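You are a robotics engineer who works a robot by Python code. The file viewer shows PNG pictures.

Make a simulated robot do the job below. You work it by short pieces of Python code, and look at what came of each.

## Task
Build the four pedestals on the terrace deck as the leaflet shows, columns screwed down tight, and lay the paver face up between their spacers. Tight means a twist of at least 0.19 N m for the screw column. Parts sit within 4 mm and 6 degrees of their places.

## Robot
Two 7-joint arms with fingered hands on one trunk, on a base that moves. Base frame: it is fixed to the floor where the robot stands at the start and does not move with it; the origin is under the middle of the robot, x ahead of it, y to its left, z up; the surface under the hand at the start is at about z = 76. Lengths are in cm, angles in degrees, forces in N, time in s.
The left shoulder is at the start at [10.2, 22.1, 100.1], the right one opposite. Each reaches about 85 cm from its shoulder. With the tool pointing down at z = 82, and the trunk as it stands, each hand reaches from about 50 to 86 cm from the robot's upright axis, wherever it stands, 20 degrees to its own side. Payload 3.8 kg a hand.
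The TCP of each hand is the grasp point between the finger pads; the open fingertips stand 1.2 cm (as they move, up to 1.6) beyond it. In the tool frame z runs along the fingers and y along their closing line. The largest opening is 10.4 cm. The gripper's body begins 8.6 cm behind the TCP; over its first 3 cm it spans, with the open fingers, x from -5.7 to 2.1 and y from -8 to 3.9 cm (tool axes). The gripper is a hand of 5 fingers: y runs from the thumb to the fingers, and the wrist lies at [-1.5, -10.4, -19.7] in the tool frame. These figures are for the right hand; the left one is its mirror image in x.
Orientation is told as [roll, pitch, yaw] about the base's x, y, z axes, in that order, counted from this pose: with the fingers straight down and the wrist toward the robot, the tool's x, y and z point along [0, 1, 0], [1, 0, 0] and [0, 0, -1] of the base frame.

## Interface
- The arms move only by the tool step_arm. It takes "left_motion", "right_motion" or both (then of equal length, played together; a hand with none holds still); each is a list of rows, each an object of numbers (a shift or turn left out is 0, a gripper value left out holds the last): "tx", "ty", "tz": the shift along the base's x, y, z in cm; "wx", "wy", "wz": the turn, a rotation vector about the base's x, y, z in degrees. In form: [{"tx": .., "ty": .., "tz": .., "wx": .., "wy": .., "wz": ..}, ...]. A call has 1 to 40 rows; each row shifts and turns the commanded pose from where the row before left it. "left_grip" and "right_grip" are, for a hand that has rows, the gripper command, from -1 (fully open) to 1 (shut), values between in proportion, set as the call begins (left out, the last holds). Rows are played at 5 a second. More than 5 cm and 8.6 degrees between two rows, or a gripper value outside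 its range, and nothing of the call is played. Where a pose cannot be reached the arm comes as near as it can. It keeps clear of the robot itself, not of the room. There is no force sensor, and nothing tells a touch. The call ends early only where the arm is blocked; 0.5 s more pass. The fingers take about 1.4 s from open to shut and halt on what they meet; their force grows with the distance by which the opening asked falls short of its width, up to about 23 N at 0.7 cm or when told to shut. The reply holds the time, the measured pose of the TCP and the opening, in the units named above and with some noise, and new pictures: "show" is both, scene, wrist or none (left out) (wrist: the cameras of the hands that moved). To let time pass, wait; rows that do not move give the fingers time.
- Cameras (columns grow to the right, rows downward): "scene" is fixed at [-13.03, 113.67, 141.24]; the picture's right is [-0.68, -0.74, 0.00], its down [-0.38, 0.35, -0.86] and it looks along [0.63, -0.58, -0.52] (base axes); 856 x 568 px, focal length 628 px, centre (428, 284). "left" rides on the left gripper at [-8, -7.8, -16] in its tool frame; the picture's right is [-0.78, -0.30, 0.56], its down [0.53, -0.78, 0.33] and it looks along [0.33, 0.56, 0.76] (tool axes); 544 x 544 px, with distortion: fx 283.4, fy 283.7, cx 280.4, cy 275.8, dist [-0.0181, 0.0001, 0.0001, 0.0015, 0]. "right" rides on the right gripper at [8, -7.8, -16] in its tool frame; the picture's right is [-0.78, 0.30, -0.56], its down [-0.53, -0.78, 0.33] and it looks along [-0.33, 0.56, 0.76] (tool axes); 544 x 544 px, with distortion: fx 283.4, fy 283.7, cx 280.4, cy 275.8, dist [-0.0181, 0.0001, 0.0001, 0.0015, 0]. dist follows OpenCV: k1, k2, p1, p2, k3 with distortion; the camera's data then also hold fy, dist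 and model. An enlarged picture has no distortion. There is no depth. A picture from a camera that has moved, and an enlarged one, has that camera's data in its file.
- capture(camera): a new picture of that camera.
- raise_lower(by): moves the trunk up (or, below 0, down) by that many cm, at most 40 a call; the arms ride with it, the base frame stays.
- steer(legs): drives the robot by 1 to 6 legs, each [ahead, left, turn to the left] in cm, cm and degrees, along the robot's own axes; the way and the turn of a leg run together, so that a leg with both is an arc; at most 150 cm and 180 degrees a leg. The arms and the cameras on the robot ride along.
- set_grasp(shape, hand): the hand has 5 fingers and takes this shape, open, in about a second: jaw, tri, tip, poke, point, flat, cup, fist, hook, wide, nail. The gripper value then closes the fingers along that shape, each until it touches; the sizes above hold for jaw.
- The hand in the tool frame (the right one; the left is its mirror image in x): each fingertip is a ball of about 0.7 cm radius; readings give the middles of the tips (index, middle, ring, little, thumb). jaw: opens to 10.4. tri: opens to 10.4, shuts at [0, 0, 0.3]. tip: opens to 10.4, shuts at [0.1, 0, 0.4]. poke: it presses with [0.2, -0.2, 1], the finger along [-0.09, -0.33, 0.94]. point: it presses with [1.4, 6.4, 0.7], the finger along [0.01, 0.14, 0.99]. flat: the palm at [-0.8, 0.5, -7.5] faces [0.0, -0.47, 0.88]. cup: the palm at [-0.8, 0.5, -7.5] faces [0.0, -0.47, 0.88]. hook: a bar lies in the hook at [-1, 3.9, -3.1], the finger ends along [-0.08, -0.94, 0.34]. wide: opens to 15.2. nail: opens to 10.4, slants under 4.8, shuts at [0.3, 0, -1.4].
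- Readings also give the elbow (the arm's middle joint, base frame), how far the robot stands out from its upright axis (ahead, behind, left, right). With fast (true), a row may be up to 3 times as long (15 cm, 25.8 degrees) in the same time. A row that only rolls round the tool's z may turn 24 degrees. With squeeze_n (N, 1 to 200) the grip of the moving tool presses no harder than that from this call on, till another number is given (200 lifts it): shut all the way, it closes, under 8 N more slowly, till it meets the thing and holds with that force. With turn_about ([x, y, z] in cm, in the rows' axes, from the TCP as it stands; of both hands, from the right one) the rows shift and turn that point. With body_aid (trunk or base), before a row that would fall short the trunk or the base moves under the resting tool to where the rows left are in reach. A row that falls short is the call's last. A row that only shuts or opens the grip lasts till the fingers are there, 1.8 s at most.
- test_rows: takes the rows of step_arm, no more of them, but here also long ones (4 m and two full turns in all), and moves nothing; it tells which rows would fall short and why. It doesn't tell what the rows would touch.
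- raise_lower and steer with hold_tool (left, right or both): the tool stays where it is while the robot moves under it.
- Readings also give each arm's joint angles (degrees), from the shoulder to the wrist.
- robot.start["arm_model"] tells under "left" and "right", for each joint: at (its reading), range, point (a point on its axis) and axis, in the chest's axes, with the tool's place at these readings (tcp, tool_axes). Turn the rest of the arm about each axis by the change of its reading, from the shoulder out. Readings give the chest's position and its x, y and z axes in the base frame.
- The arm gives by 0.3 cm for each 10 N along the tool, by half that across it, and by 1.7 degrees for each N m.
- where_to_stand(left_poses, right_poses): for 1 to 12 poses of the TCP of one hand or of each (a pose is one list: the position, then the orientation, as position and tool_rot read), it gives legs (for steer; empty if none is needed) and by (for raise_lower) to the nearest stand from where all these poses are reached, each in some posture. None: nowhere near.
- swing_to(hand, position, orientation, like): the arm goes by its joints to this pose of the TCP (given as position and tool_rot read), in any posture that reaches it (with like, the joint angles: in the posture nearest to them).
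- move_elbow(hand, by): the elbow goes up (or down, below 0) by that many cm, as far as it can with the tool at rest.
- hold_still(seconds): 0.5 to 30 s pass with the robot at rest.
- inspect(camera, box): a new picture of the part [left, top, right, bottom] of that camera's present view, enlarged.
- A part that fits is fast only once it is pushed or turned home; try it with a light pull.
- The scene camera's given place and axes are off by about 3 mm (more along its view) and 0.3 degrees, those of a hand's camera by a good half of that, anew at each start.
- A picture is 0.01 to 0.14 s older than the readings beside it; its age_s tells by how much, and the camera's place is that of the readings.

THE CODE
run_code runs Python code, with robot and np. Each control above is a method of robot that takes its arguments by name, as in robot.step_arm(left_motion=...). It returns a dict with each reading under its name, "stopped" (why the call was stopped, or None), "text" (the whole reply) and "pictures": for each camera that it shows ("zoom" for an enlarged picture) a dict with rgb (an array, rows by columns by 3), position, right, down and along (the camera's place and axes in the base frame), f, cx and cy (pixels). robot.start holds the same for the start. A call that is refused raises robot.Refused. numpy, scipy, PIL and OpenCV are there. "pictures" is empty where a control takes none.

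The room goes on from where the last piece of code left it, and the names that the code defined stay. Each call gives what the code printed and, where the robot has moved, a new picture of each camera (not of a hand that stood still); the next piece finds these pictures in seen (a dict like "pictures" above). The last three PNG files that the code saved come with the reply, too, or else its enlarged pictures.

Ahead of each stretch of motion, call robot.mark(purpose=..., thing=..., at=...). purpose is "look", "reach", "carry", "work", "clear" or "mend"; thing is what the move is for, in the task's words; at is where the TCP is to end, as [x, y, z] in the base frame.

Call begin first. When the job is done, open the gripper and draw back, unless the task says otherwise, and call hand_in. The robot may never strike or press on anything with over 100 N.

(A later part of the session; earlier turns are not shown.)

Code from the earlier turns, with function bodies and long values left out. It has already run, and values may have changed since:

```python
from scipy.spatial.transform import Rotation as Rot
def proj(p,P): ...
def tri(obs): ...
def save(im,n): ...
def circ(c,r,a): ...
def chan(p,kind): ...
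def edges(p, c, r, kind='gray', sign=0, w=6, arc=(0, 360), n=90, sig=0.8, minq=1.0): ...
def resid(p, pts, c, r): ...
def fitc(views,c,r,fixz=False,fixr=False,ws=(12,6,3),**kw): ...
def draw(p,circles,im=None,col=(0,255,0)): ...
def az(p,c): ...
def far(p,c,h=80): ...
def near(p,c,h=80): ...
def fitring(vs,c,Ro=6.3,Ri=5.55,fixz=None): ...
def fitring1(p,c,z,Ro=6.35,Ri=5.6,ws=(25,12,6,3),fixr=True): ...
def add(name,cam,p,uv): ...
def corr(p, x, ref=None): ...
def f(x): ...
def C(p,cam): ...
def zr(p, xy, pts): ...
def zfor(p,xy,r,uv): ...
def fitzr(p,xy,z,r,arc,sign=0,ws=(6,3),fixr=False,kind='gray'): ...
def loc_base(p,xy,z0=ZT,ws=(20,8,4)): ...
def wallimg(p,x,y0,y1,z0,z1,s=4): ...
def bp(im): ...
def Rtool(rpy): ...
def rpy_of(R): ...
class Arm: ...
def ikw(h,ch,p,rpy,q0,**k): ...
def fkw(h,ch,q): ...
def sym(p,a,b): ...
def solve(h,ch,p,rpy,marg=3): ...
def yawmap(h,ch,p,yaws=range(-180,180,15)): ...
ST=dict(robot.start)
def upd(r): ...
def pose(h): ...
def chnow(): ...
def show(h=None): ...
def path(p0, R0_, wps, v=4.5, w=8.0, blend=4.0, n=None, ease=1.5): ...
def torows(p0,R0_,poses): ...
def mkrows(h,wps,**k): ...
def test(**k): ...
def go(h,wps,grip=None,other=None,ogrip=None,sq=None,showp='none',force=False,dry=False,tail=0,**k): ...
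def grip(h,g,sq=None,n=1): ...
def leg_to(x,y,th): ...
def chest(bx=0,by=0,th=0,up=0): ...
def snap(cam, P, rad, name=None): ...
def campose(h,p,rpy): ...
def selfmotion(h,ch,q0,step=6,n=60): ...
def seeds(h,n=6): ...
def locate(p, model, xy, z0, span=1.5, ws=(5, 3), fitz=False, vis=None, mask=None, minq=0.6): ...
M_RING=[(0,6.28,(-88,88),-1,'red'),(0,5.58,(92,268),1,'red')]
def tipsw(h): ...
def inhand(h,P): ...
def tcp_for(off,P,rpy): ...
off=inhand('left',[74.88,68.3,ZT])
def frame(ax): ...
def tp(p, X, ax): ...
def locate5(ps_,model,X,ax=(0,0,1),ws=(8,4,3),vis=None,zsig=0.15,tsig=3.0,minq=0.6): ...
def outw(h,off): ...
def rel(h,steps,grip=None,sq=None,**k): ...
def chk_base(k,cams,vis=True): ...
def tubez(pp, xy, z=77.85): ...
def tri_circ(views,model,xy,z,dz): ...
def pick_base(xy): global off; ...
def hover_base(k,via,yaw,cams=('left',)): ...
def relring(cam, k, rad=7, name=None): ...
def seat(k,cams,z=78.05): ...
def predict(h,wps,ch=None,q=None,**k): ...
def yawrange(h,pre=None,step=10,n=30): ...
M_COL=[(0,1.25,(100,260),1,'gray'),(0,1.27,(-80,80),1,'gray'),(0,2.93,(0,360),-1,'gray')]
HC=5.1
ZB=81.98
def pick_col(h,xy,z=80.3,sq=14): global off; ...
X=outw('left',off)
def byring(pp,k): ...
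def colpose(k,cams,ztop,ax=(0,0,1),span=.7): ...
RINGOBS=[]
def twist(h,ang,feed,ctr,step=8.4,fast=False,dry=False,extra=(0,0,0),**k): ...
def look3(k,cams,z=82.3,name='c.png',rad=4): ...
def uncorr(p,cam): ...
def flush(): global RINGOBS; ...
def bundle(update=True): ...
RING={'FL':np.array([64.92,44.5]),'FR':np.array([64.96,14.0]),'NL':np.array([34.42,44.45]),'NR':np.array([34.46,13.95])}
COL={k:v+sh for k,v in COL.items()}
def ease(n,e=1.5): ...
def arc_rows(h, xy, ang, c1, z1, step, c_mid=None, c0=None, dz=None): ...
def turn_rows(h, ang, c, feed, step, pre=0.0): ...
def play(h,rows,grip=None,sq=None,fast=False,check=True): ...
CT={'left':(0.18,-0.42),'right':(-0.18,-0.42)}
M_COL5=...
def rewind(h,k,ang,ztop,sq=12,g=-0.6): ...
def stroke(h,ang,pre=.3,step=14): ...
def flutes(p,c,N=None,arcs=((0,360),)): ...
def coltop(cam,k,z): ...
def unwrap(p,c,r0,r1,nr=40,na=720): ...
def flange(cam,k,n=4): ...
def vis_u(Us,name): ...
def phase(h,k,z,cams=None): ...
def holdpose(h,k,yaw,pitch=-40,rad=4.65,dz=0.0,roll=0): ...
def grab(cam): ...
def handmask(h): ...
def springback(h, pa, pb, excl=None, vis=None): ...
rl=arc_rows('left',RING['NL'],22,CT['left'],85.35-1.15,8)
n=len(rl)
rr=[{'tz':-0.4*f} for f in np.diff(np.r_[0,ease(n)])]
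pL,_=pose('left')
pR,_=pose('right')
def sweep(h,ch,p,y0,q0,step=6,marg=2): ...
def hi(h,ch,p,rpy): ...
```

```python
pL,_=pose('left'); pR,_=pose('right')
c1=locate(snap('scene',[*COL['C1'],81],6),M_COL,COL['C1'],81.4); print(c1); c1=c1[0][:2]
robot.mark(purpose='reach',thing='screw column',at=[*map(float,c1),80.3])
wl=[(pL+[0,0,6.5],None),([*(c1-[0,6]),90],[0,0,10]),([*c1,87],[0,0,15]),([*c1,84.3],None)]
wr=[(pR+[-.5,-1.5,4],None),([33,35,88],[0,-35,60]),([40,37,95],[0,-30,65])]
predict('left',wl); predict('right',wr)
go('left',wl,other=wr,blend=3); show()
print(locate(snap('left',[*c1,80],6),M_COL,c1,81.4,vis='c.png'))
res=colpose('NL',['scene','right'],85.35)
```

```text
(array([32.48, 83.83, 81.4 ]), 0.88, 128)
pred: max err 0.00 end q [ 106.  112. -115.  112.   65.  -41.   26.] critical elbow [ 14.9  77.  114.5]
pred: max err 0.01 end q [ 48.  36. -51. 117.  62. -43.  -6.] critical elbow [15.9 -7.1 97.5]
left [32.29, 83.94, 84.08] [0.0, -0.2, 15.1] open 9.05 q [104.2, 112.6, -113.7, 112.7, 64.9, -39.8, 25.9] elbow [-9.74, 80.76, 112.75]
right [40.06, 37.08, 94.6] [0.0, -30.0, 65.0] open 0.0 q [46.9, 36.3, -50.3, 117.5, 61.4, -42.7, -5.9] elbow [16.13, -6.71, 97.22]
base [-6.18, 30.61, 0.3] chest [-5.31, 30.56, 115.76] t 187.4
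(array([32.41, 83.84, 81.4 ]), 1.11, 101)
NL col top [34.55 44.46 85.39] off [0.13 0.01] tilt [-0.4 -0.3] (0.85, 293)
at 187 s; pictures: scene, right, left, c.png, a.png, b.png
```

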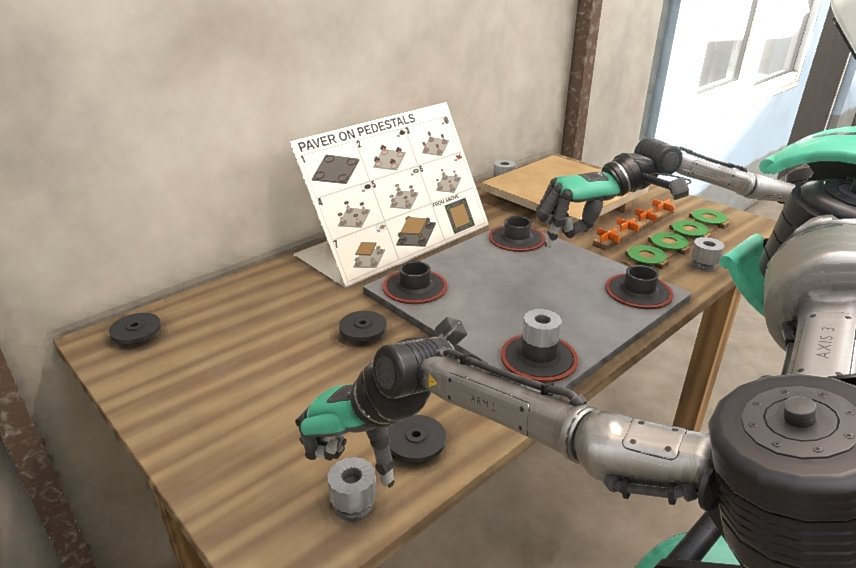

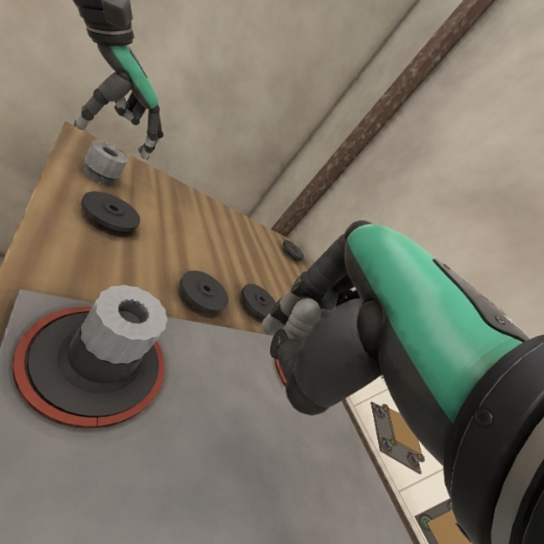

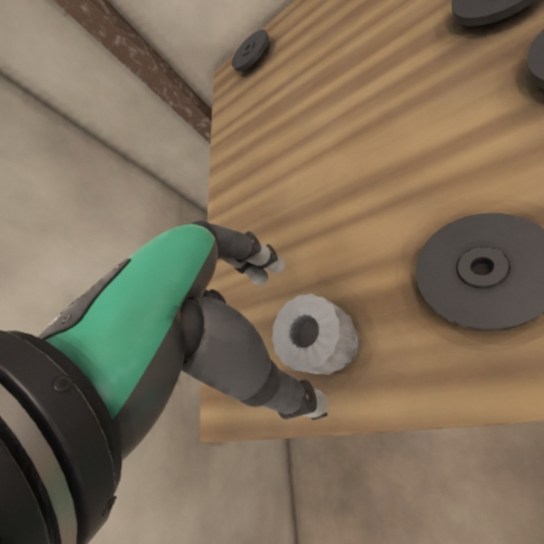

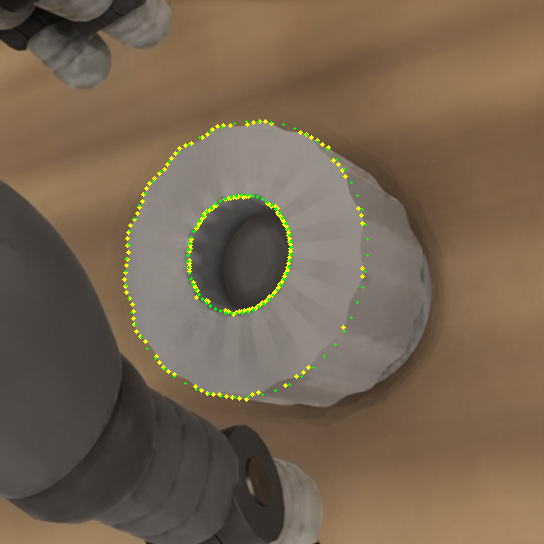

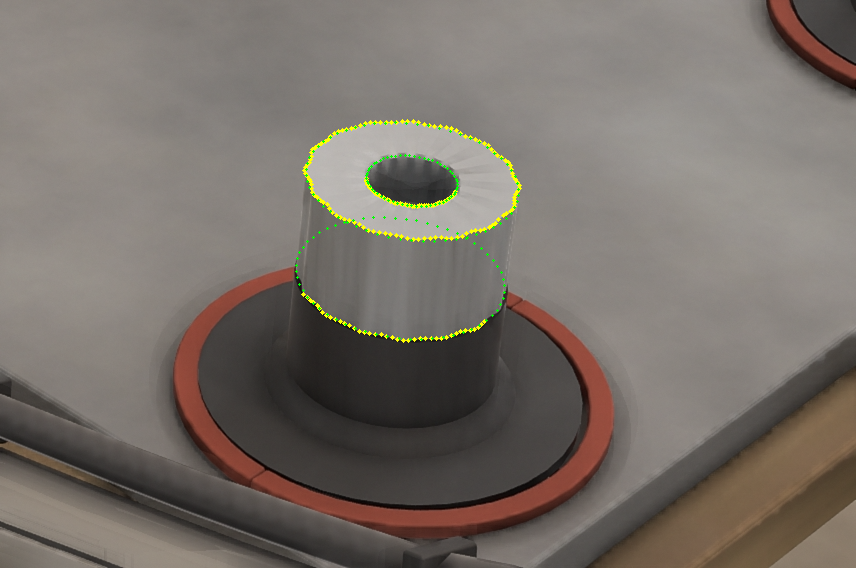

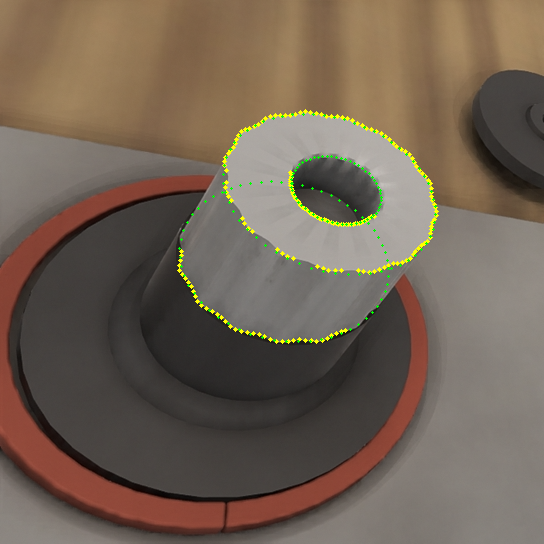

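```python
M_FL=[(0.35,5.5,(95,265),-1,'gray'),(0.35,5.5,(45,85),1,'red'),(0.35,5.5,(-85,-45),1,'red')]
M_PED=M_FL+[(7.35+dz,r,arc,sg,kd) for dz,r,arc,sg,kd in M_COL5]
def pedseat(k,cams,model=None,z=78.0):
    V=[]
    for c in cams:
        p=snap(c,[*RING[k],81],8); g=locate(p,[M_RING[0],(0,6.28,(92,268),0,'gray')][:1]+[M_RING[1]],RING[k],78.27,span=.6); q=dict(p); q['position']=p['position']+np.r_[RING[k]-g[0][:2],0]; V.append(q)
        RINGOBS.append((c,k,p,proj(p,g[0])[0],g[2]))
    r=locate5(V,model or M_PED,[*RING[k],z],vis='a.png',zsig=1,ws=(7,4,3)); locate5(V[::-1],model or M_PED,r[0],ax=r[1],vis='b.png',zsig=1,ws=(3,))
    print(k,'offset',(r[0][:2]-RING[k]).round(2),'z',r[0][2].round(2),'tilt deg',np.degrees(r[1][:2]).round(1),r[2:]); return r
pedseat('NL',['right','scene']); pedseat('NL',['right','scene'],M_FL)
p=snap('right',[RING['NL'][0]+5,RING['NL'][1]-1.5,78.3],3); save(np.clip(255*(p['rgb']/255.)**.6*1.2,0,255).astype(np.uint8),'c.png')
```

```text
NL offset [ 0.11 -0.  ] z 78.03 tilt deg [0.2 0.2] (0.72, 392)
NL offset [ 0.12 -0.01] z 78.0 tilt deg [0.1 0.5] (0.29, 139)
at 187 s; pictures: a.png, b.png, c.png
```

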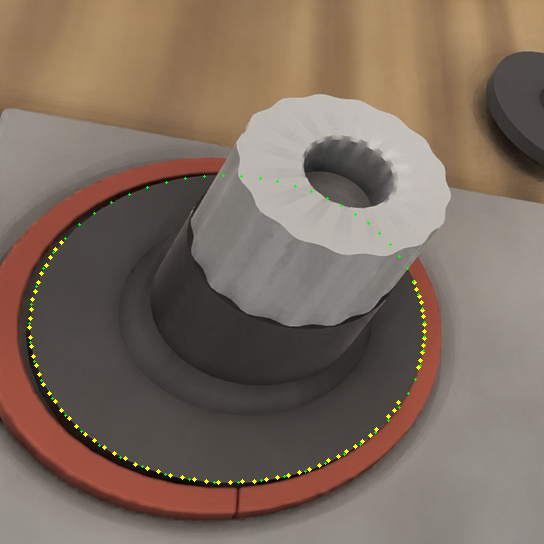

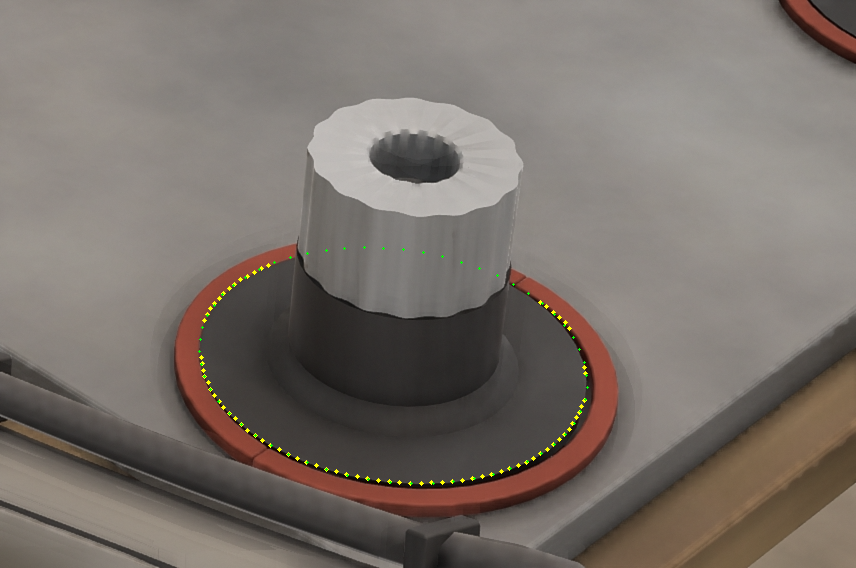

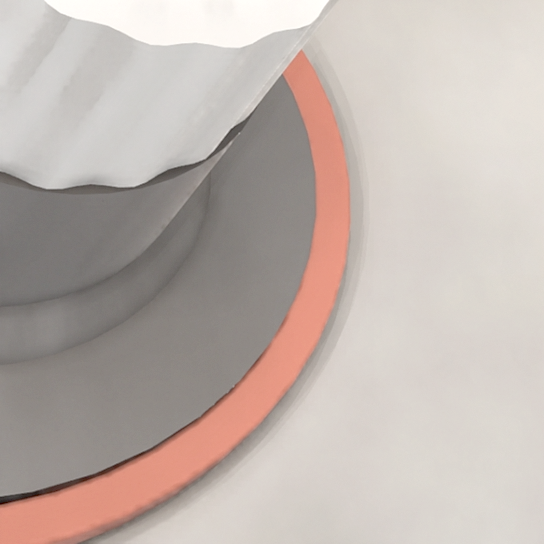

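```python
def pick_col(h,xy,z=80.25,sq=14):
    global off
    p0,R=pose(h); T=np.array(xy)-(R@np.r_[CT[h],0])[:2]*.8
    go(h,[([*T,z],None)],v=3)
    grip(h,1,sq=sq); show(h); print(ST[h+'_fingertips'])
    c=locate(snap(h,[*xy,80],6),M_COL,xy,81.4,span=.8); off=inhand(h,c[0]); print('held',c,off)
pick_col('left',[32.45,83.83])
robot.mark(purpose='carry',thing='screw column',at=[65.2,44.7,85.8])
p0,_=pose('left')
go('left',[(p0+[0,0,7],None),([40,68,92],[0,0,35])],blend=4)
upd(robot.steer(legs=[leg_to(4.6,30,-15)])); show()
for yaw in (110,120,130):
    T=tcp_for(off,[*RING['FL'],ZB+HC+.7],[0,0,yaw])
    wps=[(T+[0,0,2.5],[0,0,yaw]),(T,None)]; predict('left',wps)
    rows=mkrows('left',wps); n=len(rows)
    r=robot.test_rows(left_motion=[{'tx':T[0]-ST['left_position'][0],'ty':T[1]-ST['left_position'][1],'tz':T[2]-1.5-ST['left_position'][2],'wz':yaw-ST['left_tool_rot'][2]}]+[{'wz':-10}]*36)
    print(yaw,r['text'].split('\n')[0])
```

```text
left [32.85, 83.55, 80.33] [0.0, 0.2, 14.9] open 5.8 q [103.4, 108.7, -119.1, 109.6, 60.4, -34.3, 31.1] elbow [-7.71, 81.52, 112.92]
base [-6.18, 30.61, 0.3] chest [-5.18, 30.75, 115.41] t 190.8
[[-0.93, 3.46, 0.46], [0.89, 3.04, 0.49], [2.52, -0.73, -5.45], [3.61, -0.81, -6.16], [0.05, -4.04, 0.31]]
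held (array([32.3 , 83.73, 81.4 ]), 1.06, 90) [ 0.32 -0.49 -1.07]
left [59.3, 53.5, 91.93] [-0.1, -0.2, 19.7] open 0.01 q [106.2, 86.2, -105.3, 125.5, 49.5, -76.1, 81.4] elbow [27.78, 76.46, 115.4]
right [51.02, 23.49, 94.61] [0.0, -29.9, 49.3] open 0.0 q [47.4, 36.7, -51.0, 117.3, 61.6, -42.1, -5.6] elbow [15.72, -12.27, 97.44]
base [4.8, 29.99, -15.8] chest [5.55, 29.64, 115.84] t 194.9
pred: max err 0.02 end q [  94.   35. -100.   68.   78. -112.  157.] critical elbow [ 43.7  56.8 113.2]
110 left hand would fall short: row 33, 34, 35, 36, 37 (row 33: joint 6, 7 at its end (1 is at the shoulder); short by 0.2 cm and 9.0 degrees; another posture of the arm reaches the last pose; with body_aid the robot looks for a place from which the rows are in reach)
pred: max err 0.02 end q [  96.   33. -103.   62.   85. -112.  164.] critical elbow [ 44.   55.7 113.8]
120 left hand would fall short: row 34, 35, 36, 37 (row 34: joint 6, 7 at its end (1 is at the shoulder); short by 0.3 cm and 7.0 degrees; another posture of the arm reaches the last pose; with body_aid the robot looks for a place from which the rows are in reach)
pred: max err 0.01 end q [  97.   31. -106.   56.   92. -112.  170.] critical elbow [ 44.3  54.6 114. ]
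130 left hand would fall short: row 35, 36, 37 (row 35: joint 6, 7 at its end (1 is at the shoulder); short by 0.3 cm and 7.0 degrees; another posture of the arm reaches the last pose; with body_aid the robot looks for a place from which the rows are in reach)
at 195 s; pictures: scene, right, left, 750_zoom.png
```

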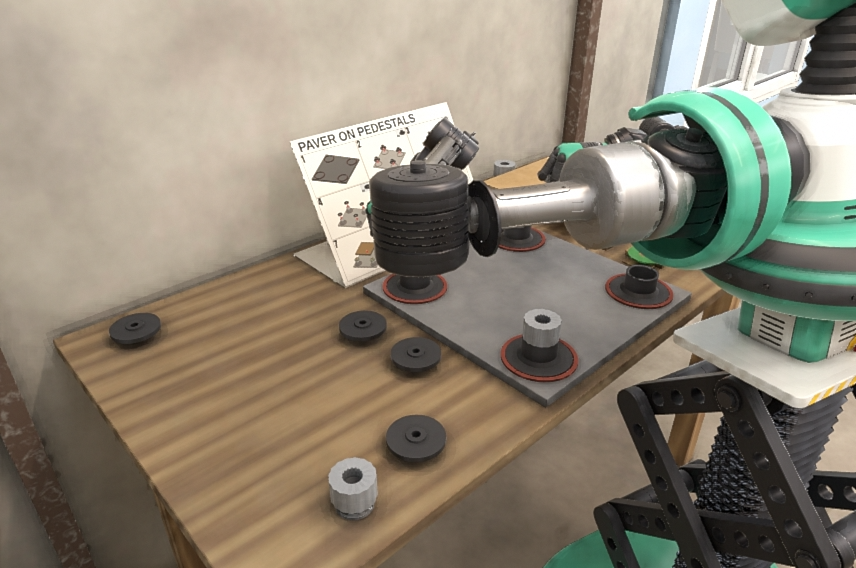

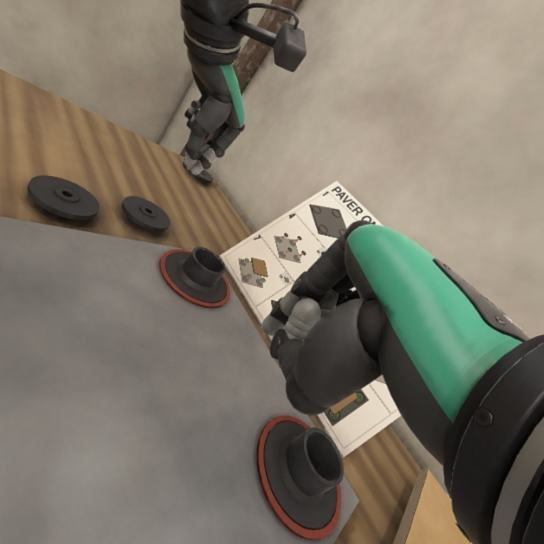

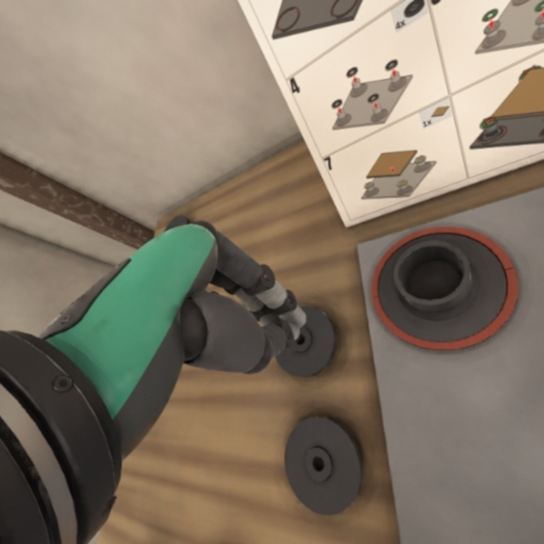

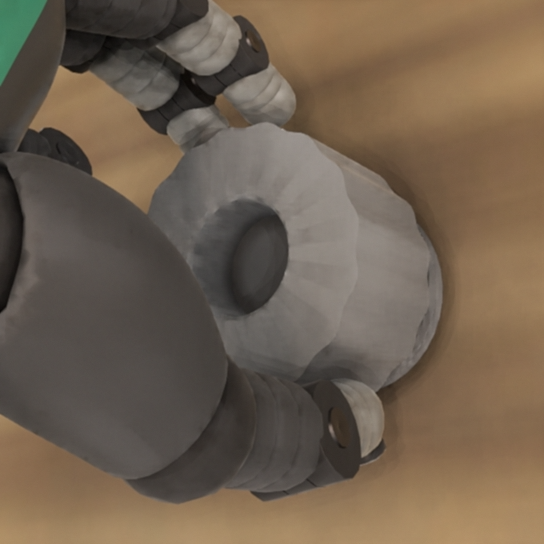

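```python
c1=locate(snap('scene',[*COL['C1'],81],6),M_COL,COL['C1'],81.4,vis='a.png'); print(c1); c1=c1[0][:2]
for yaw in (15,40,60):
    wl=[([*(c1+[2,-4]),90],[0,0,yaw]),([*c1,87.5],None),([*c1,84.3],None),([*c1,80.2],None)]
    predict('left',wl); print(yaw,go('left',wl,dry=True))
```

```text
(array([32.35, 83.78, 81.4 ]), 0.91, 129)
pred: max err 3.25 end q [  9. 129. -95. 119. 103.  35.  18.] critical elbow [ 22.   78.4 114.3]
15 True
pred: max err 3.94 end q [ 23. 132. -97. 127. -31. -28. 170.] critical elbow [ 18.1  79.  113.8]
TEST: ['left hand would fall short: row 7, 10 (row 7: joint 4 at its end (1 is at the shoulder); short by 4.2 cm and 2.0 degrees; another posture of the arm reaches the last pose; with body_aid the robot looks for a place from which the rows are in reach)']
40 False
pred: max err 2.04 end q [  54.  135. -107.  130.   18.  -38.  124.] critical elbow [ 19.2  78.9 113.9]
TEST: ['left hand would fall short: row 6, 7 (row 6: joint 4 at its end (1 is at the shoulder); short by 2.1 cm and 2.0 degrees; another posture of the arm reaches the last pose; with body_aid the robot looks for a place from which the rows are in reach)']
60 False
at 195 s; pictures: scene, a.png
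```

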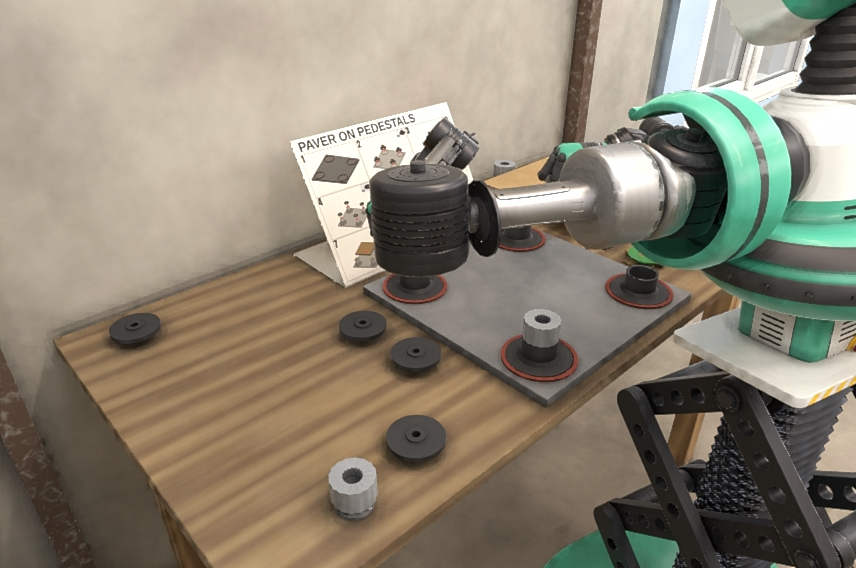

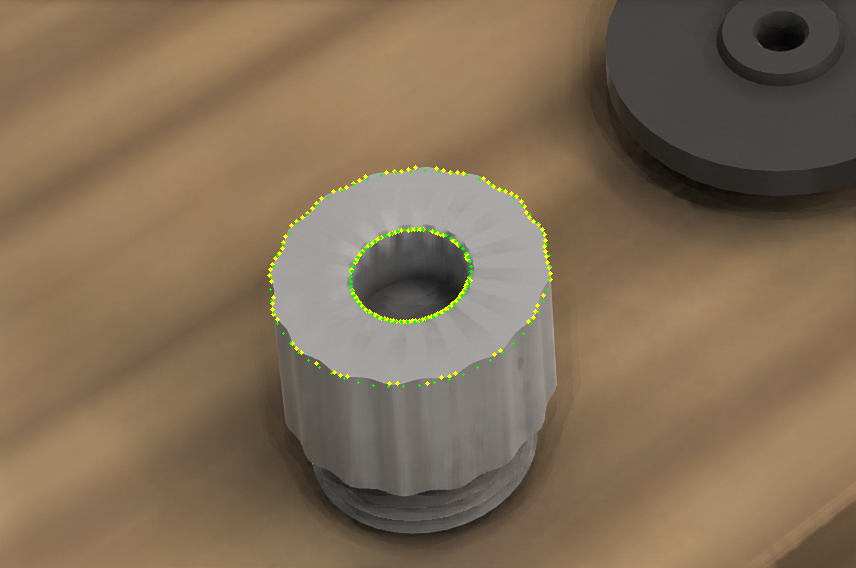

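```python
for yaw in (-20,-40,-60):
    wl=[([50,76,91],[0,0,yaw+20]),([*c1,88],[0,0,yaw]),([*c1,84.3],None),([*c1,80.2],None)]
    predict('left',wl); print(yaw,go('left',wl,dry=True))
```

```text
pred: max err 0.01 end q [  80.  141. -116.  105.  145.  -34.  -84.] critical elbow [ 21.7  78.5 114.3]
-20 True
pred: max err 0.02 end q [ 103.  143. -115.   97.  123.  -60.  -86.] critical elbow [ 21.   78.6 114.2]
-40 True
pred: max err 0.01 end q [ 115.  140. -115.   90.  114.  -80.  -98.] critical elbow [ 18.3  79.  113.8]
-60 True
at 195 s; pictures: scene
```

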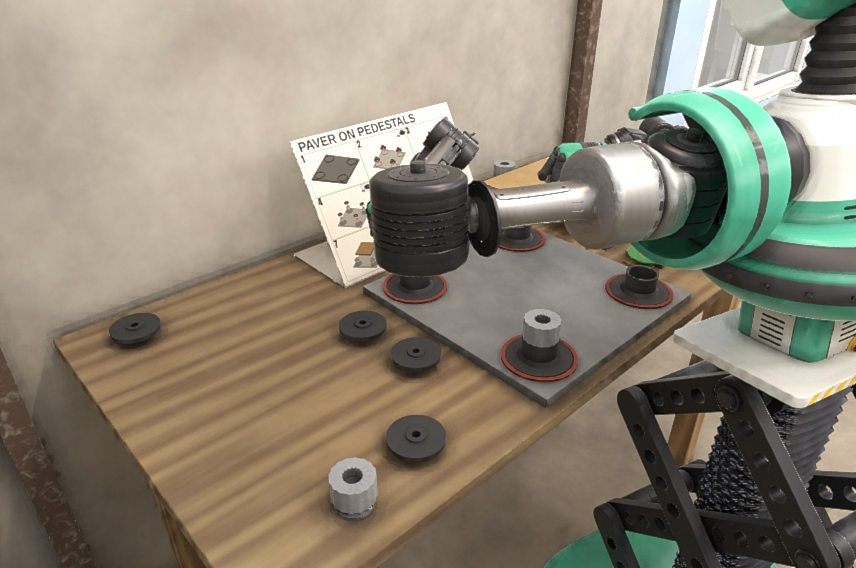

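```python
CMD={h:pose(h) for h in('left','right')}
def resync():
    for h in CMD: CMD[h]=pose(h)
def step(free=(),**a):
    r=upd(robot.step_arm(**a))
    for h in CMD:
        rows=a.get(h+'_motion')
        if not rows: continue
        p,R=CMD[h]
        for w in rows:
            p=p+[w.get('tx',0),w.get('ty',0),w.get('tz',0)]; R=Rot.from_rotvec(np.radians([w.get('wx',0),w.get('wy',0),w.get('wz',0)])).as_matrix()@R
        if r.get('stopped'): p,R=pose(h)
        elif h in free:
            pm,Rm=pose(h); k=.3 if np.linalg.norm(pm-p)<.6 else 1.
            p=p+k*(pm-p); R=Rot.from_rotvec(k*Rot.from_matrix(Rm@R.T).as_rotvec()).as_matrix()@R
        CMD[h]=(p,R)
    return r
def mkrows(h,wps,**k):
    p,R=CMD[h]; return torows(p,R,path(p,R,wps,**k))
def go(h,wps,grip=None,other=None,ogrip=None,sq=None,dry=False,tail=0,head=0,free=True,**k):
    rows=mkrows(h,wps,**k); a={h+'_motion':rows}; oh='right' if h=='left' else 'left'
    if other:
        ro=mkrows(oh,other)
        if len(ro)>len(rows): rows=mkrows(h,wps,**{**k,'n':len(ro)})
        else: ro=mkrows(oh,other,n=len(rows))
        a={h+'_motion':rows,oh+'_motion':ro}
    a={kk:[{'tx':0}]*head+v+[{'tx':0}]*tail for kk,v in a.items()}
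    ok=test(**a)
    if dry: return ok
    if not ok: raise RuntimeError('not reachable')
    if grip is not None: a[h+'_grip']=grip
    if ogrip is not None: a[oh+'_grip']=ogrip
    if sq is not None: a['squeeze_n']=sq
    return step(free=(h,oh) if free else (),**a)
def grip(h,g,sq=None,n=1,free=False):
    a={h+'_motion':[{'tx':0}]*n,h+'_grip':g}
    if sq is not None: a['squeeze_n']=sq
    return step(free=(h,) if free else (),**a)
def rel(h,steps,grip=None,sq=None,free=False,**k):
    rows=[dict(zip(('tx','ty','tz','wx','wy','wz'),[round(float(x),4) for x in s])) for s in steps]
    a={h+'_motion':rows}
    if grip is not None: a[h+'_grip']=grip
    if sq is not None: a['squeeze_n']=sq
    return step(free=(h,) if free else (),**a,**k)
def play(h,rows,grip=None,sq=None,fast=False,check=True,free=False):
    a={h+'_motion':rows}
    if check and not test(**a): raise RuntimeError('reach')
    if grip is not None: a[h+'_grip']=grip
    if sq is not None: a['squeeze_n']=sq
    if fast: a['fast']=True
    return step(free=(h,) if free else (),**a)
def drive(x,y,th):
    r=upd(robot.steer(legs=[leg_to(x,y,th)])); resync(); return r
def arc_rows(h,xy,ang,c1,z1,step,c_mid=None):
    p,R=CMD[h]; rp=rpy_of(R); y0=rp[2]; n=int(np.ceil(abs(ang)/step+1.5)); out=[]
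    cs=(Rtool([0,0,y0]).T@np.r_[np.array(xy)-p[:2],0])[:2]; t0=rp[:2]
    for f in ease(n):
        Rn=Rtool([*(t0*(1-f)),y0+ang*f]); c=cs*(1-f)+np.array(c1)*f
        if c_mid is not None: w=min(1,min(f,1-f)*6); c=c*(1-w)+np.array(c_mid)*w
        out.append((np.r_[np.array(xy)-(Rtool([0,0,y0+ang*f])@np.r_[c,0])[:2],p[2]+(z1-p[2])*f],Rn))
    return torows(p,R,out)
def firm(h,wmax,tries=2):
    for i in range(tries):
        if ST[h+'_opening']<wmax: break
        play(h,[{'tx':0}]*2,check=False); print('waited, opening',ST[h+'_opening'])
    return ST[h+'_opening']<wmax
robot.mark(purpose='mend',thing='screw column',at=[*map(float,c1),80.3])
go('left',[([50,76,91],[0,0,-5]),([*c1,88],[0,0,-25]),([*c1,84.3],None)],grip=-0.6); show('left')
c=locate(snap('left',[*c1,80],6),M_COL,c1,81.4,vis='c.png'); print(c)
pick_col('left',(c[0][:2]+c1)/2); print(firm('left',5.45),ST['left_fingertips'])
```

```text
left [32.23, 83.83, 84.32] [0.1, 0.2, -25.2] open 8.46 q [83.2, 145.5, -109.4, 106.3, 137.2, -44.1, -79.2] elbow [-0.71, 73.96, 120.32]
base [4.79, 30.0, -15.8] chest [5.57, 29.63, 115.98] t 198.3
(array([32.32, 83.77, 81.4 ]), 1.11, 131)
left [32.62, 83.45, 80.33] [0.1, 0.2, -25.2] open 4.91 q [87.3, 142.3, -116.1, 104.0, 135.7, -40.2, -81.1] elbow [0.2, 74.95, 118.1]
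base [4.79, 30.0, -15.8] chest [5.57, 29.62, 115.98] t 201.4
[[-0.88, 3.03, 0.33], [0.81, 3.17, 0.44], [2.52, -0.66, -5.98], [3.56, -0.77, -6.56], [0.01, -3.52, 0.37]]
held (array([32.79, 83.61, 81.4 ]), 0.56, 86) [ 0.22  0.08 -1.07]
True [[-0.88, 3.03, 0.33], [0.81, 3.17, 0.44], [2.52, -0.66, -5.98], [3.56, -0.77, -6.56], [0.01, -3.52, 0.37]]
at 201 s; pictures: scene, left, c.png
```

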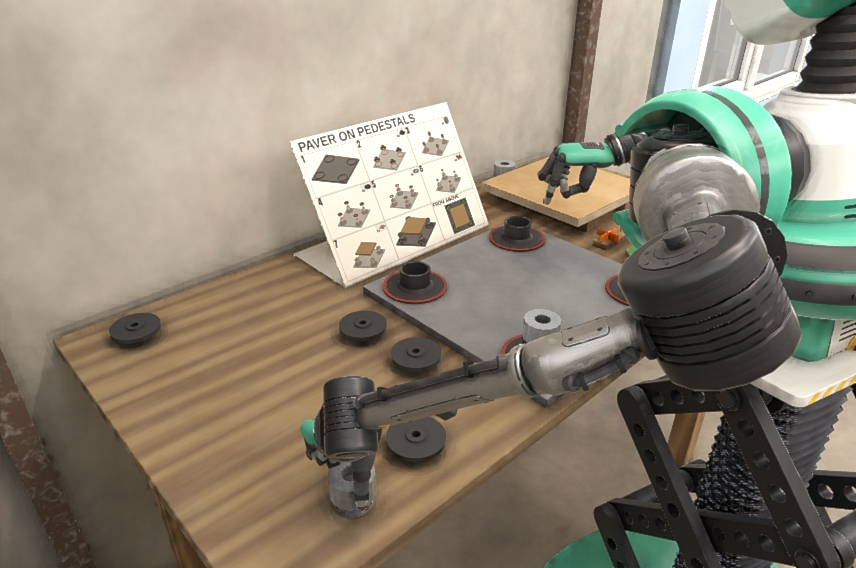

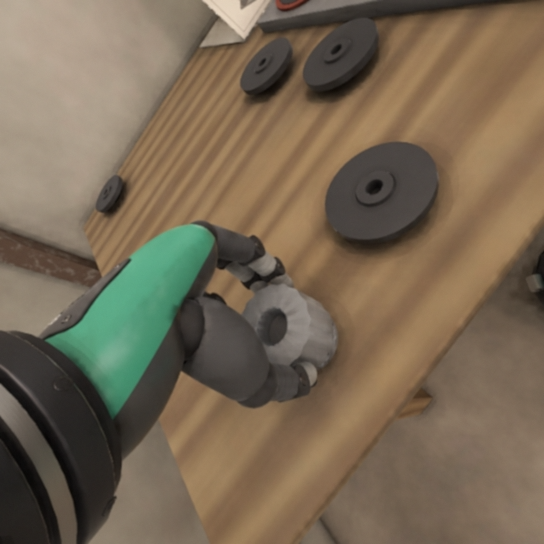

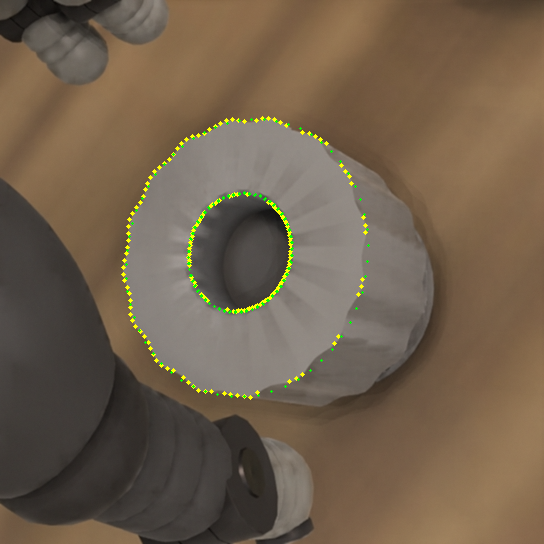

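```python
yaw=115
T=tcp_for(off,[*RING['FL'],ZB+HC+.7],[0,0,yaw]); p0,_=pose('left')
robot.mark(purpose='carry',thing='screw column',at=(T-[0,0,.7]).round(1).tolist())
wps=[(p0+[0,0,8],None),([52,72,91],[0,0,15]),(T+[0,0,2.5],[0,0,yaw]),(T,None)]
predict('left',wps)
go('left',wps,blend=3); show('left'); print(ST['left_fingertips'])
X=outw('left',off); print(X)
M_COLF=M_COL5+[(-5.0,2.5,(115,245),-1,'gray')]
def hovercol(h,k,cams):
    X=outw(h,off); V=[]
    for c in cams:
        p=snap(c,X-[0,0,4],8); g=locate(p,M_RING,RING[k],78.27,span=.6); q=dict(p); q['position']=p['position']+np.r_[RING[k]-g[0][:2],0]; V.append(q)
        RINGOBS.append((c,k,p,proj(p,g[0])[0],g[2])); print(c,'ring',g)
    b=locate(V[0],M_COL5[:3],X,X[2],span=.7)[0]
    res=locate5(V,M_COLF,b,ws=(10,6,4),vis='a.png',zsig=.5); locate5(V[::-1],M_COLF,res[0],ax=res[1],ws=(4,),vis='b.png',zsig=.5)
    bs=locate5(V,M_FL,[*RING[k],78.0],zsig=.05,tsig=.1,ws=(6,4,3))
    foot=res[0]-5.1*res[1]
    print('top',res[0],'tilt',np.degrees(res[1][:2]).round(1),res[2:],'foot',foot,'base',bs[0],bs[2:],'shift',bs[0][:2]-foot[:2]); return res,bs[0],V
hc=hovercol('left','FL',['left','right']); look3('FL',['scene','right','left'])
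```

```text
pred: max err 13.57 end q [-65. 146.  48.  76. 102. -94. 164.] critical elbow [ 43.2  57.1 121.2]
TEST: ['left hand would fall short: row 8, 9, 10, 11, 12, 13, 14, 15, 16, 17, 18, 19, 20, 21 (row 8: joint 2, 5 at its end (1 is at the shoulder); short by 1.2 cm and 2.0 degrees; another posture of the arm reaches the last pose; with body_aid the robot looks for a place from which the rows are in reach)']
Traceback (most recent call last):
  File "code90", line 7, in <module>
    go('left',wps,blend=3); show('left'); print(ST['left_fingertips'])
    ~~^^^^^^^^^^^^^^^^^^^^
  File "code89", line 31, in go
    if not ok: raise RuntimeError('not reachable')
               ^^^^^^^^^^^^^^^^^^^^^^^^^^^^^^^^^^^
RuntimeError: not reachable
at 201 s; pictures: scene
```

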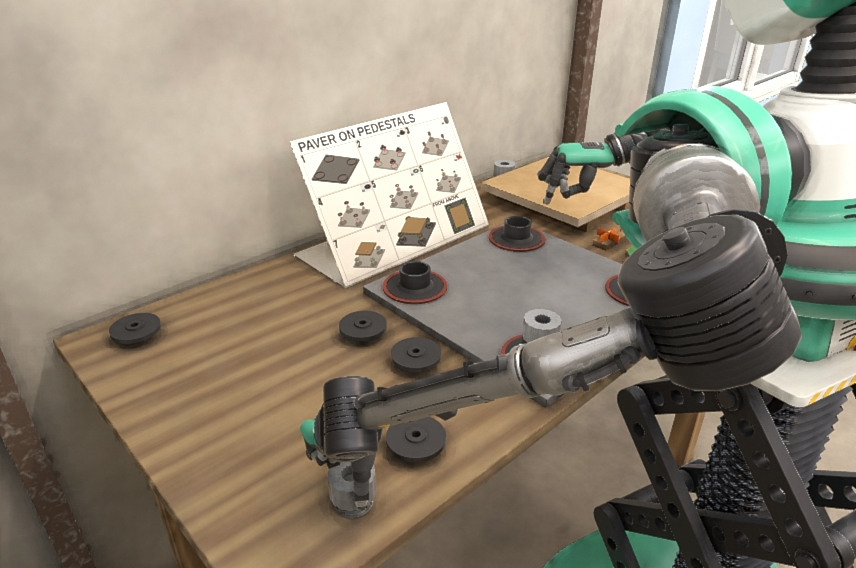

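```python
for via in ([([46,80,90],[0,0,-25]),([58,64,91],[0,0,10])],[([48,80,89],[0,0,-30]),([60,62,91],[0,0,0])],[([50,76,91],[0,0,-25])]):
    wps=[(p0+[0,0,6.5],None)]+via+[(T+[0,0,2.5],[0,0,yaw]),(T,None)]
    predict('left',wps); print(go('left',wps,blend=3,dry=True))
```

```text
pred: max err 14.49 end q [-65. 146.  48.  76. 102. -94. 164.] critical elbow [ 43.2  57.1 121.2]
True
pred: max err 0.02 end q [  94.   33. -101.   64.   81. -113.  160.] critical elbow [ 32.7  68.8 101.4]
True
pred: max err 14.09 end q [-65. 146.  48.  76. 102. -94. 164.] critical elbow [ 43.2  57.1 121.2]
True
at 201 s; pictures: scene
```

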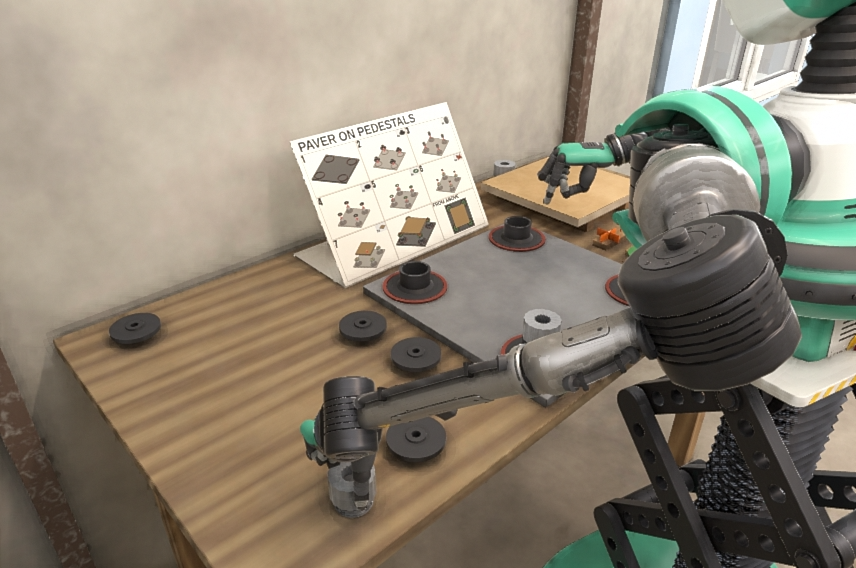

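```python
wps=[(p0+[0,0,6.5],None),([48,80,89],[0,0,-30]),([60,62,91],[0,0,0]),(T+[0,0,2.5],[0,0,yaw]),(T,None)]
go('left',wps,blend=3); show('left'); print(ST['left_fingertips'])
M_COLF=M_COL5+[(-5.0,2.5,(115,245),-1,'gray')]
def hovercol(h,k,cams):
    X=outw(h,off); V=[]
    for c in cams:
        p=snap(c,X-[0,0,4],8); g=locate(p,M_RING,RING[k],78.27,span=.6); q=dict(p); q['position']=p['position']+np.r_[RING[k]-g[0][:2],0]; V.append(q)
        RINGOBS.append((c,k,p,proj(p,g[0])[0],g[2])); print(c,'ring',g)
    b=locate(V[0],M_COL5[:3],X,X[2],span=.7)[0]
    res=locate5(V,M_COLF,b,ws=(10,6,4),vis='a.png',zsig=.5); locate5(V[::-1],M_COLF,res[0],ax=res[1],ws=(4,),vis='b.png',zsig=.5)
    bs=locate5(V,M_FL,[*RING[k],78.0],zsig=.05,tsig=.1,ws=(6,4,3))
    foot=res[0]-5.1*res[1]
    print('top',res[0],'tilt',np.degrees(res[1][:2]).round(1),res[2:],'foot',foot,'base',bs[0],bs[2:],'shift',bs[0][:2]-foot[:2]); return res,bs[0],V
print(outw('left',off))
hc=hovercol('left','FL',['left','right']); look3('FL',['scene','right','left'])
```

```text
left [65.26, 44.27, 86.65] [0.4, -0.2, 115.0] open 4.75 q [96.8, 31.5, -105.3, 62.6, 84.9, -111.0, 160.3] elbow [44.36, 55.11, 114.45]
base [4.79, 30.0, -15.8] chest [5.67, 29.62, 115.94] t 207.1
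[[-0.94, 2.9, 0.38], [0.81, 3.17, 0.44], [2.51, -0.41, -6.51], [3.76, -0.56, -7.09], [0.02, -3.39, 0.32]]
[65.04 44.25 87.72]
left ring (array([64.84, 44.6 , 78.27]), 0.25, 83)
right ring (array([64.96, 44.25, 78.27]), 0.29, 75)
top [64.94 43.72 87.62] tilt [-1.4 -0.8] (0.75, 297) foot [65.06 43.79 82.53] base [64.84 44.54 77.98] (0.47, 121) shift [-0.22  0.74]
at 207 s; pictures: scene, left, a.png, b.png, c.png
```

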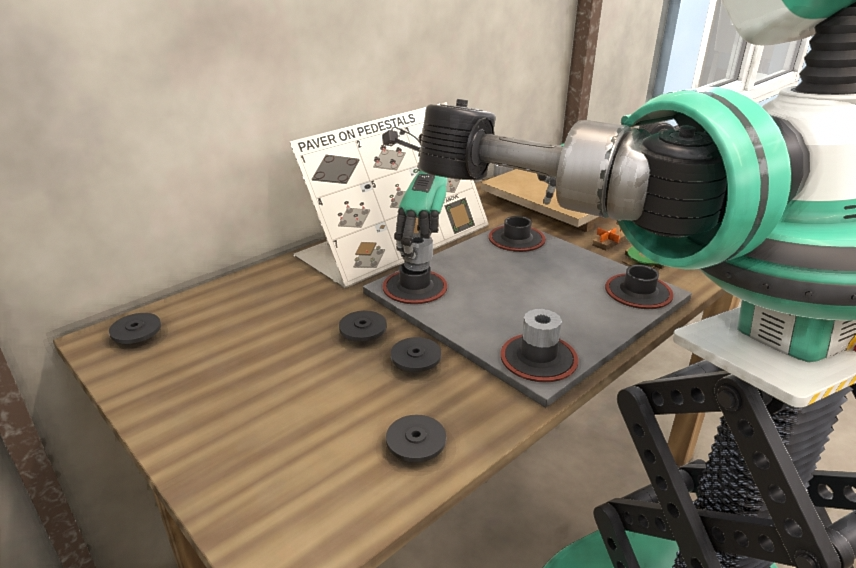

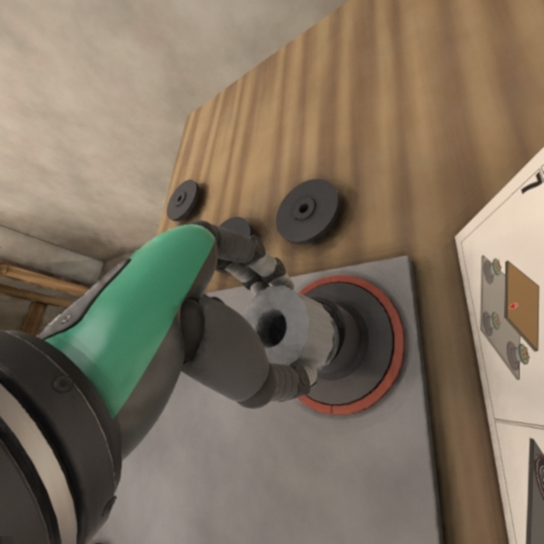

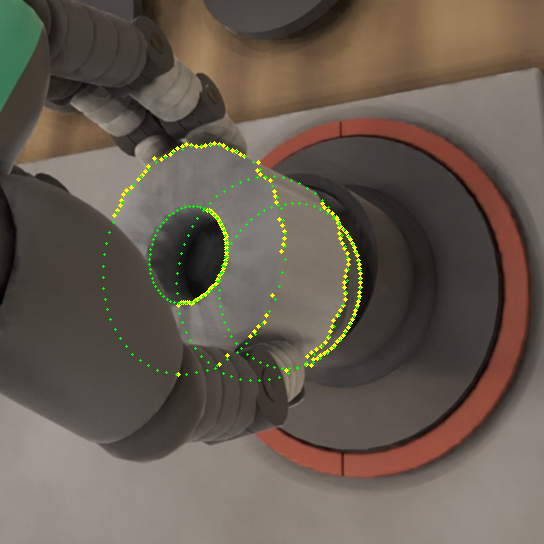

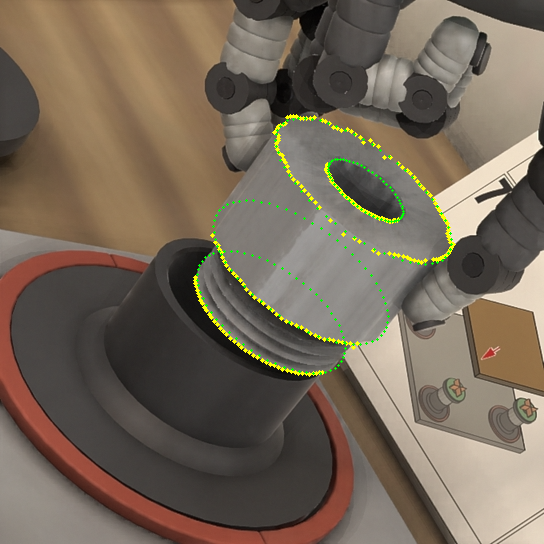

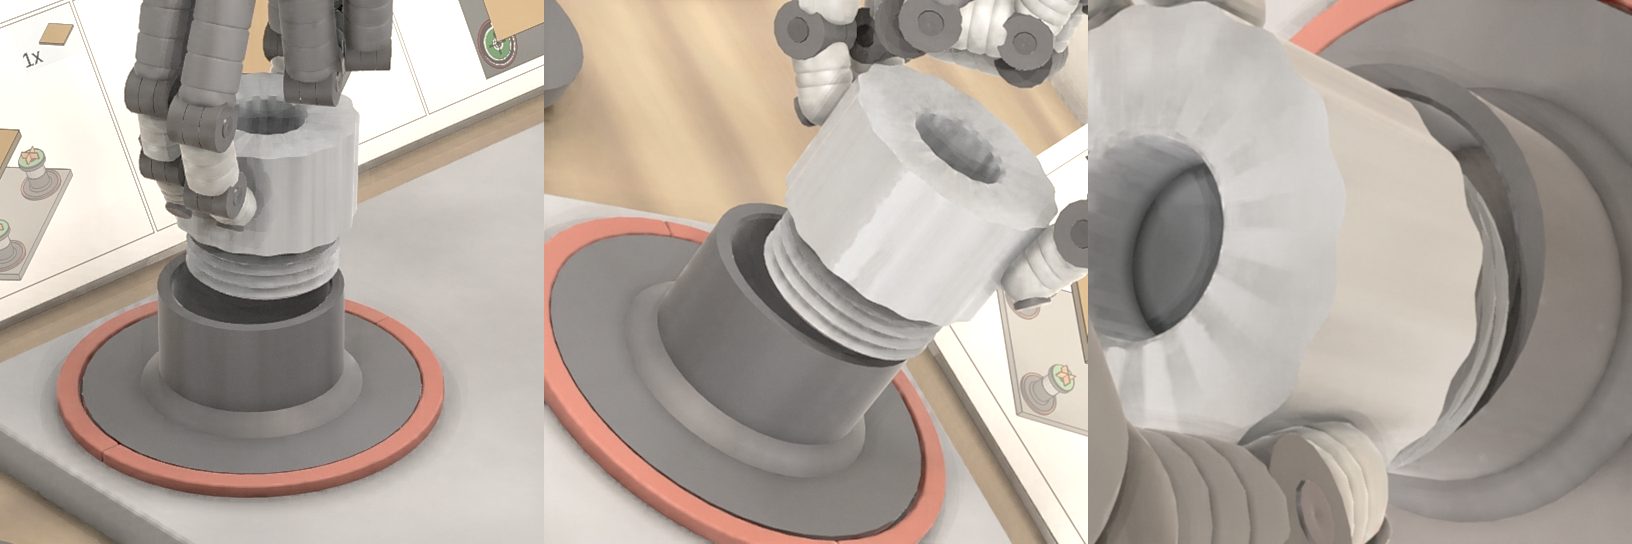

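```python
off=inhand('left',hc[0][0]+[-.08,.1,0]); print(off)
rel('left',[(-.12,.4,-.08),(-.1,.33,-.12)]); show('left')
hc=hovercol('left','FL',['left','right'])
```

```text
[ 0.56 -0.23 -0.97]
left [64.92, 44.99, 86.5] [0.4, -0.1, 114.9] open 4.75 q [96.7, 33.3, -105.2, 64.8, 84.5, -110.8, 160.6] elbow [44.08, 55.94, 114.17]
base [4.79, 30.0, -15.8] chest [5.66, 29.6, 115.94] t 208.0
left ring (array([64.87, 44.57, 78.27]), 0.27, 84)
right ring (array([64.96, 44.25, 78.27]), 0.28, 78)
top [64.6  44.53 87.49] tilt [-1.7 -0.7] (0.77, 297) foot [64.75 44.59 82.39] base [64.84 44.52 78.01] (0.5, 126) shift [ 0.09 -0.07]
at 208 s; pictures: scene, left, a.png, b.png
```

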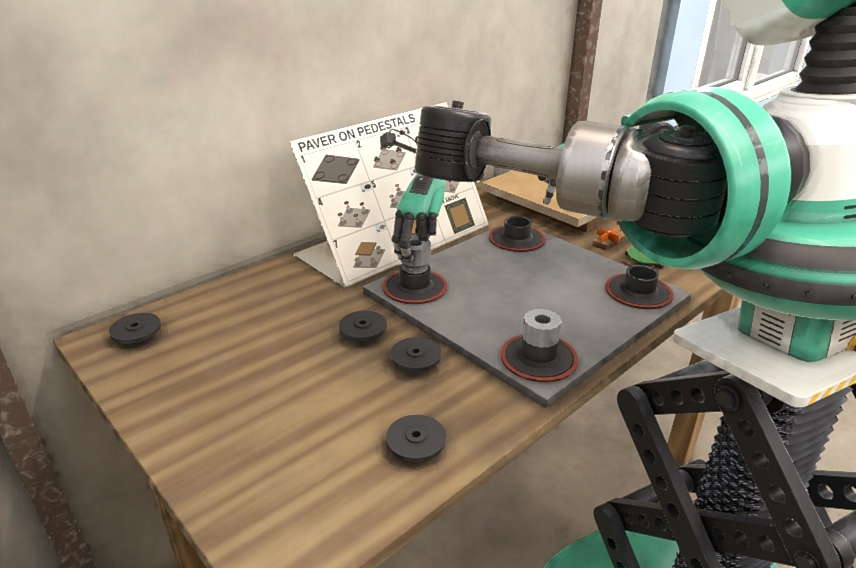

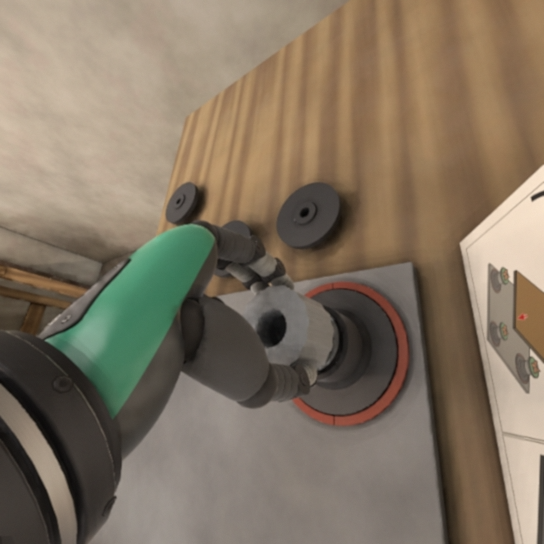

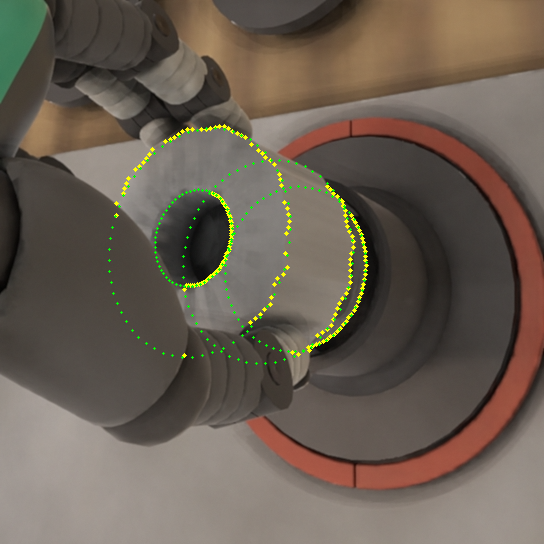

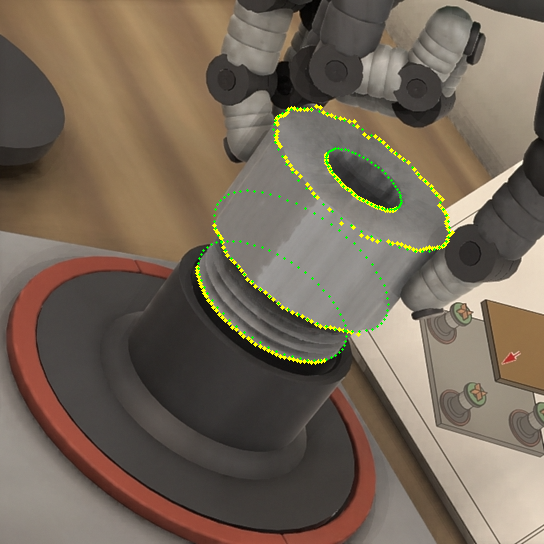

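```python
robot.mark(purpose='work',thing='screw column',at=[65.1,44.9,84.2])
rel('left',[(.09,-.06,-.25),(0,0,-.3),(.08,.03,-.3)]); show('left')
res=colpose('FL',['left','right'],86.95); look3('FL',['scene','right','left']); print(inhand('left',np.r_[RING['FL']+[-.08,.03],86]))
```

```text
left [65.23, 45.02, 85.86] [0.4, -0.2, 114.9] open 4.72 q [95.9, 32.5, -105.2, 63.0, 84.1, -110.2, 159.9] elbow [44.49, 55.37, 113.52]
base [4.79, 30.0, -15.8] chest [5.63, 29.65, 115.91] t 208.9
FL col top [64.93 44.53 86.98] off [0.01 0.03] tilt [-0.2 -0.2] (0.76, 242)
[ 0.56 -0.28 -0.14]
at 209 s; pictures: scene, left, a.png, b.png, c.png
```

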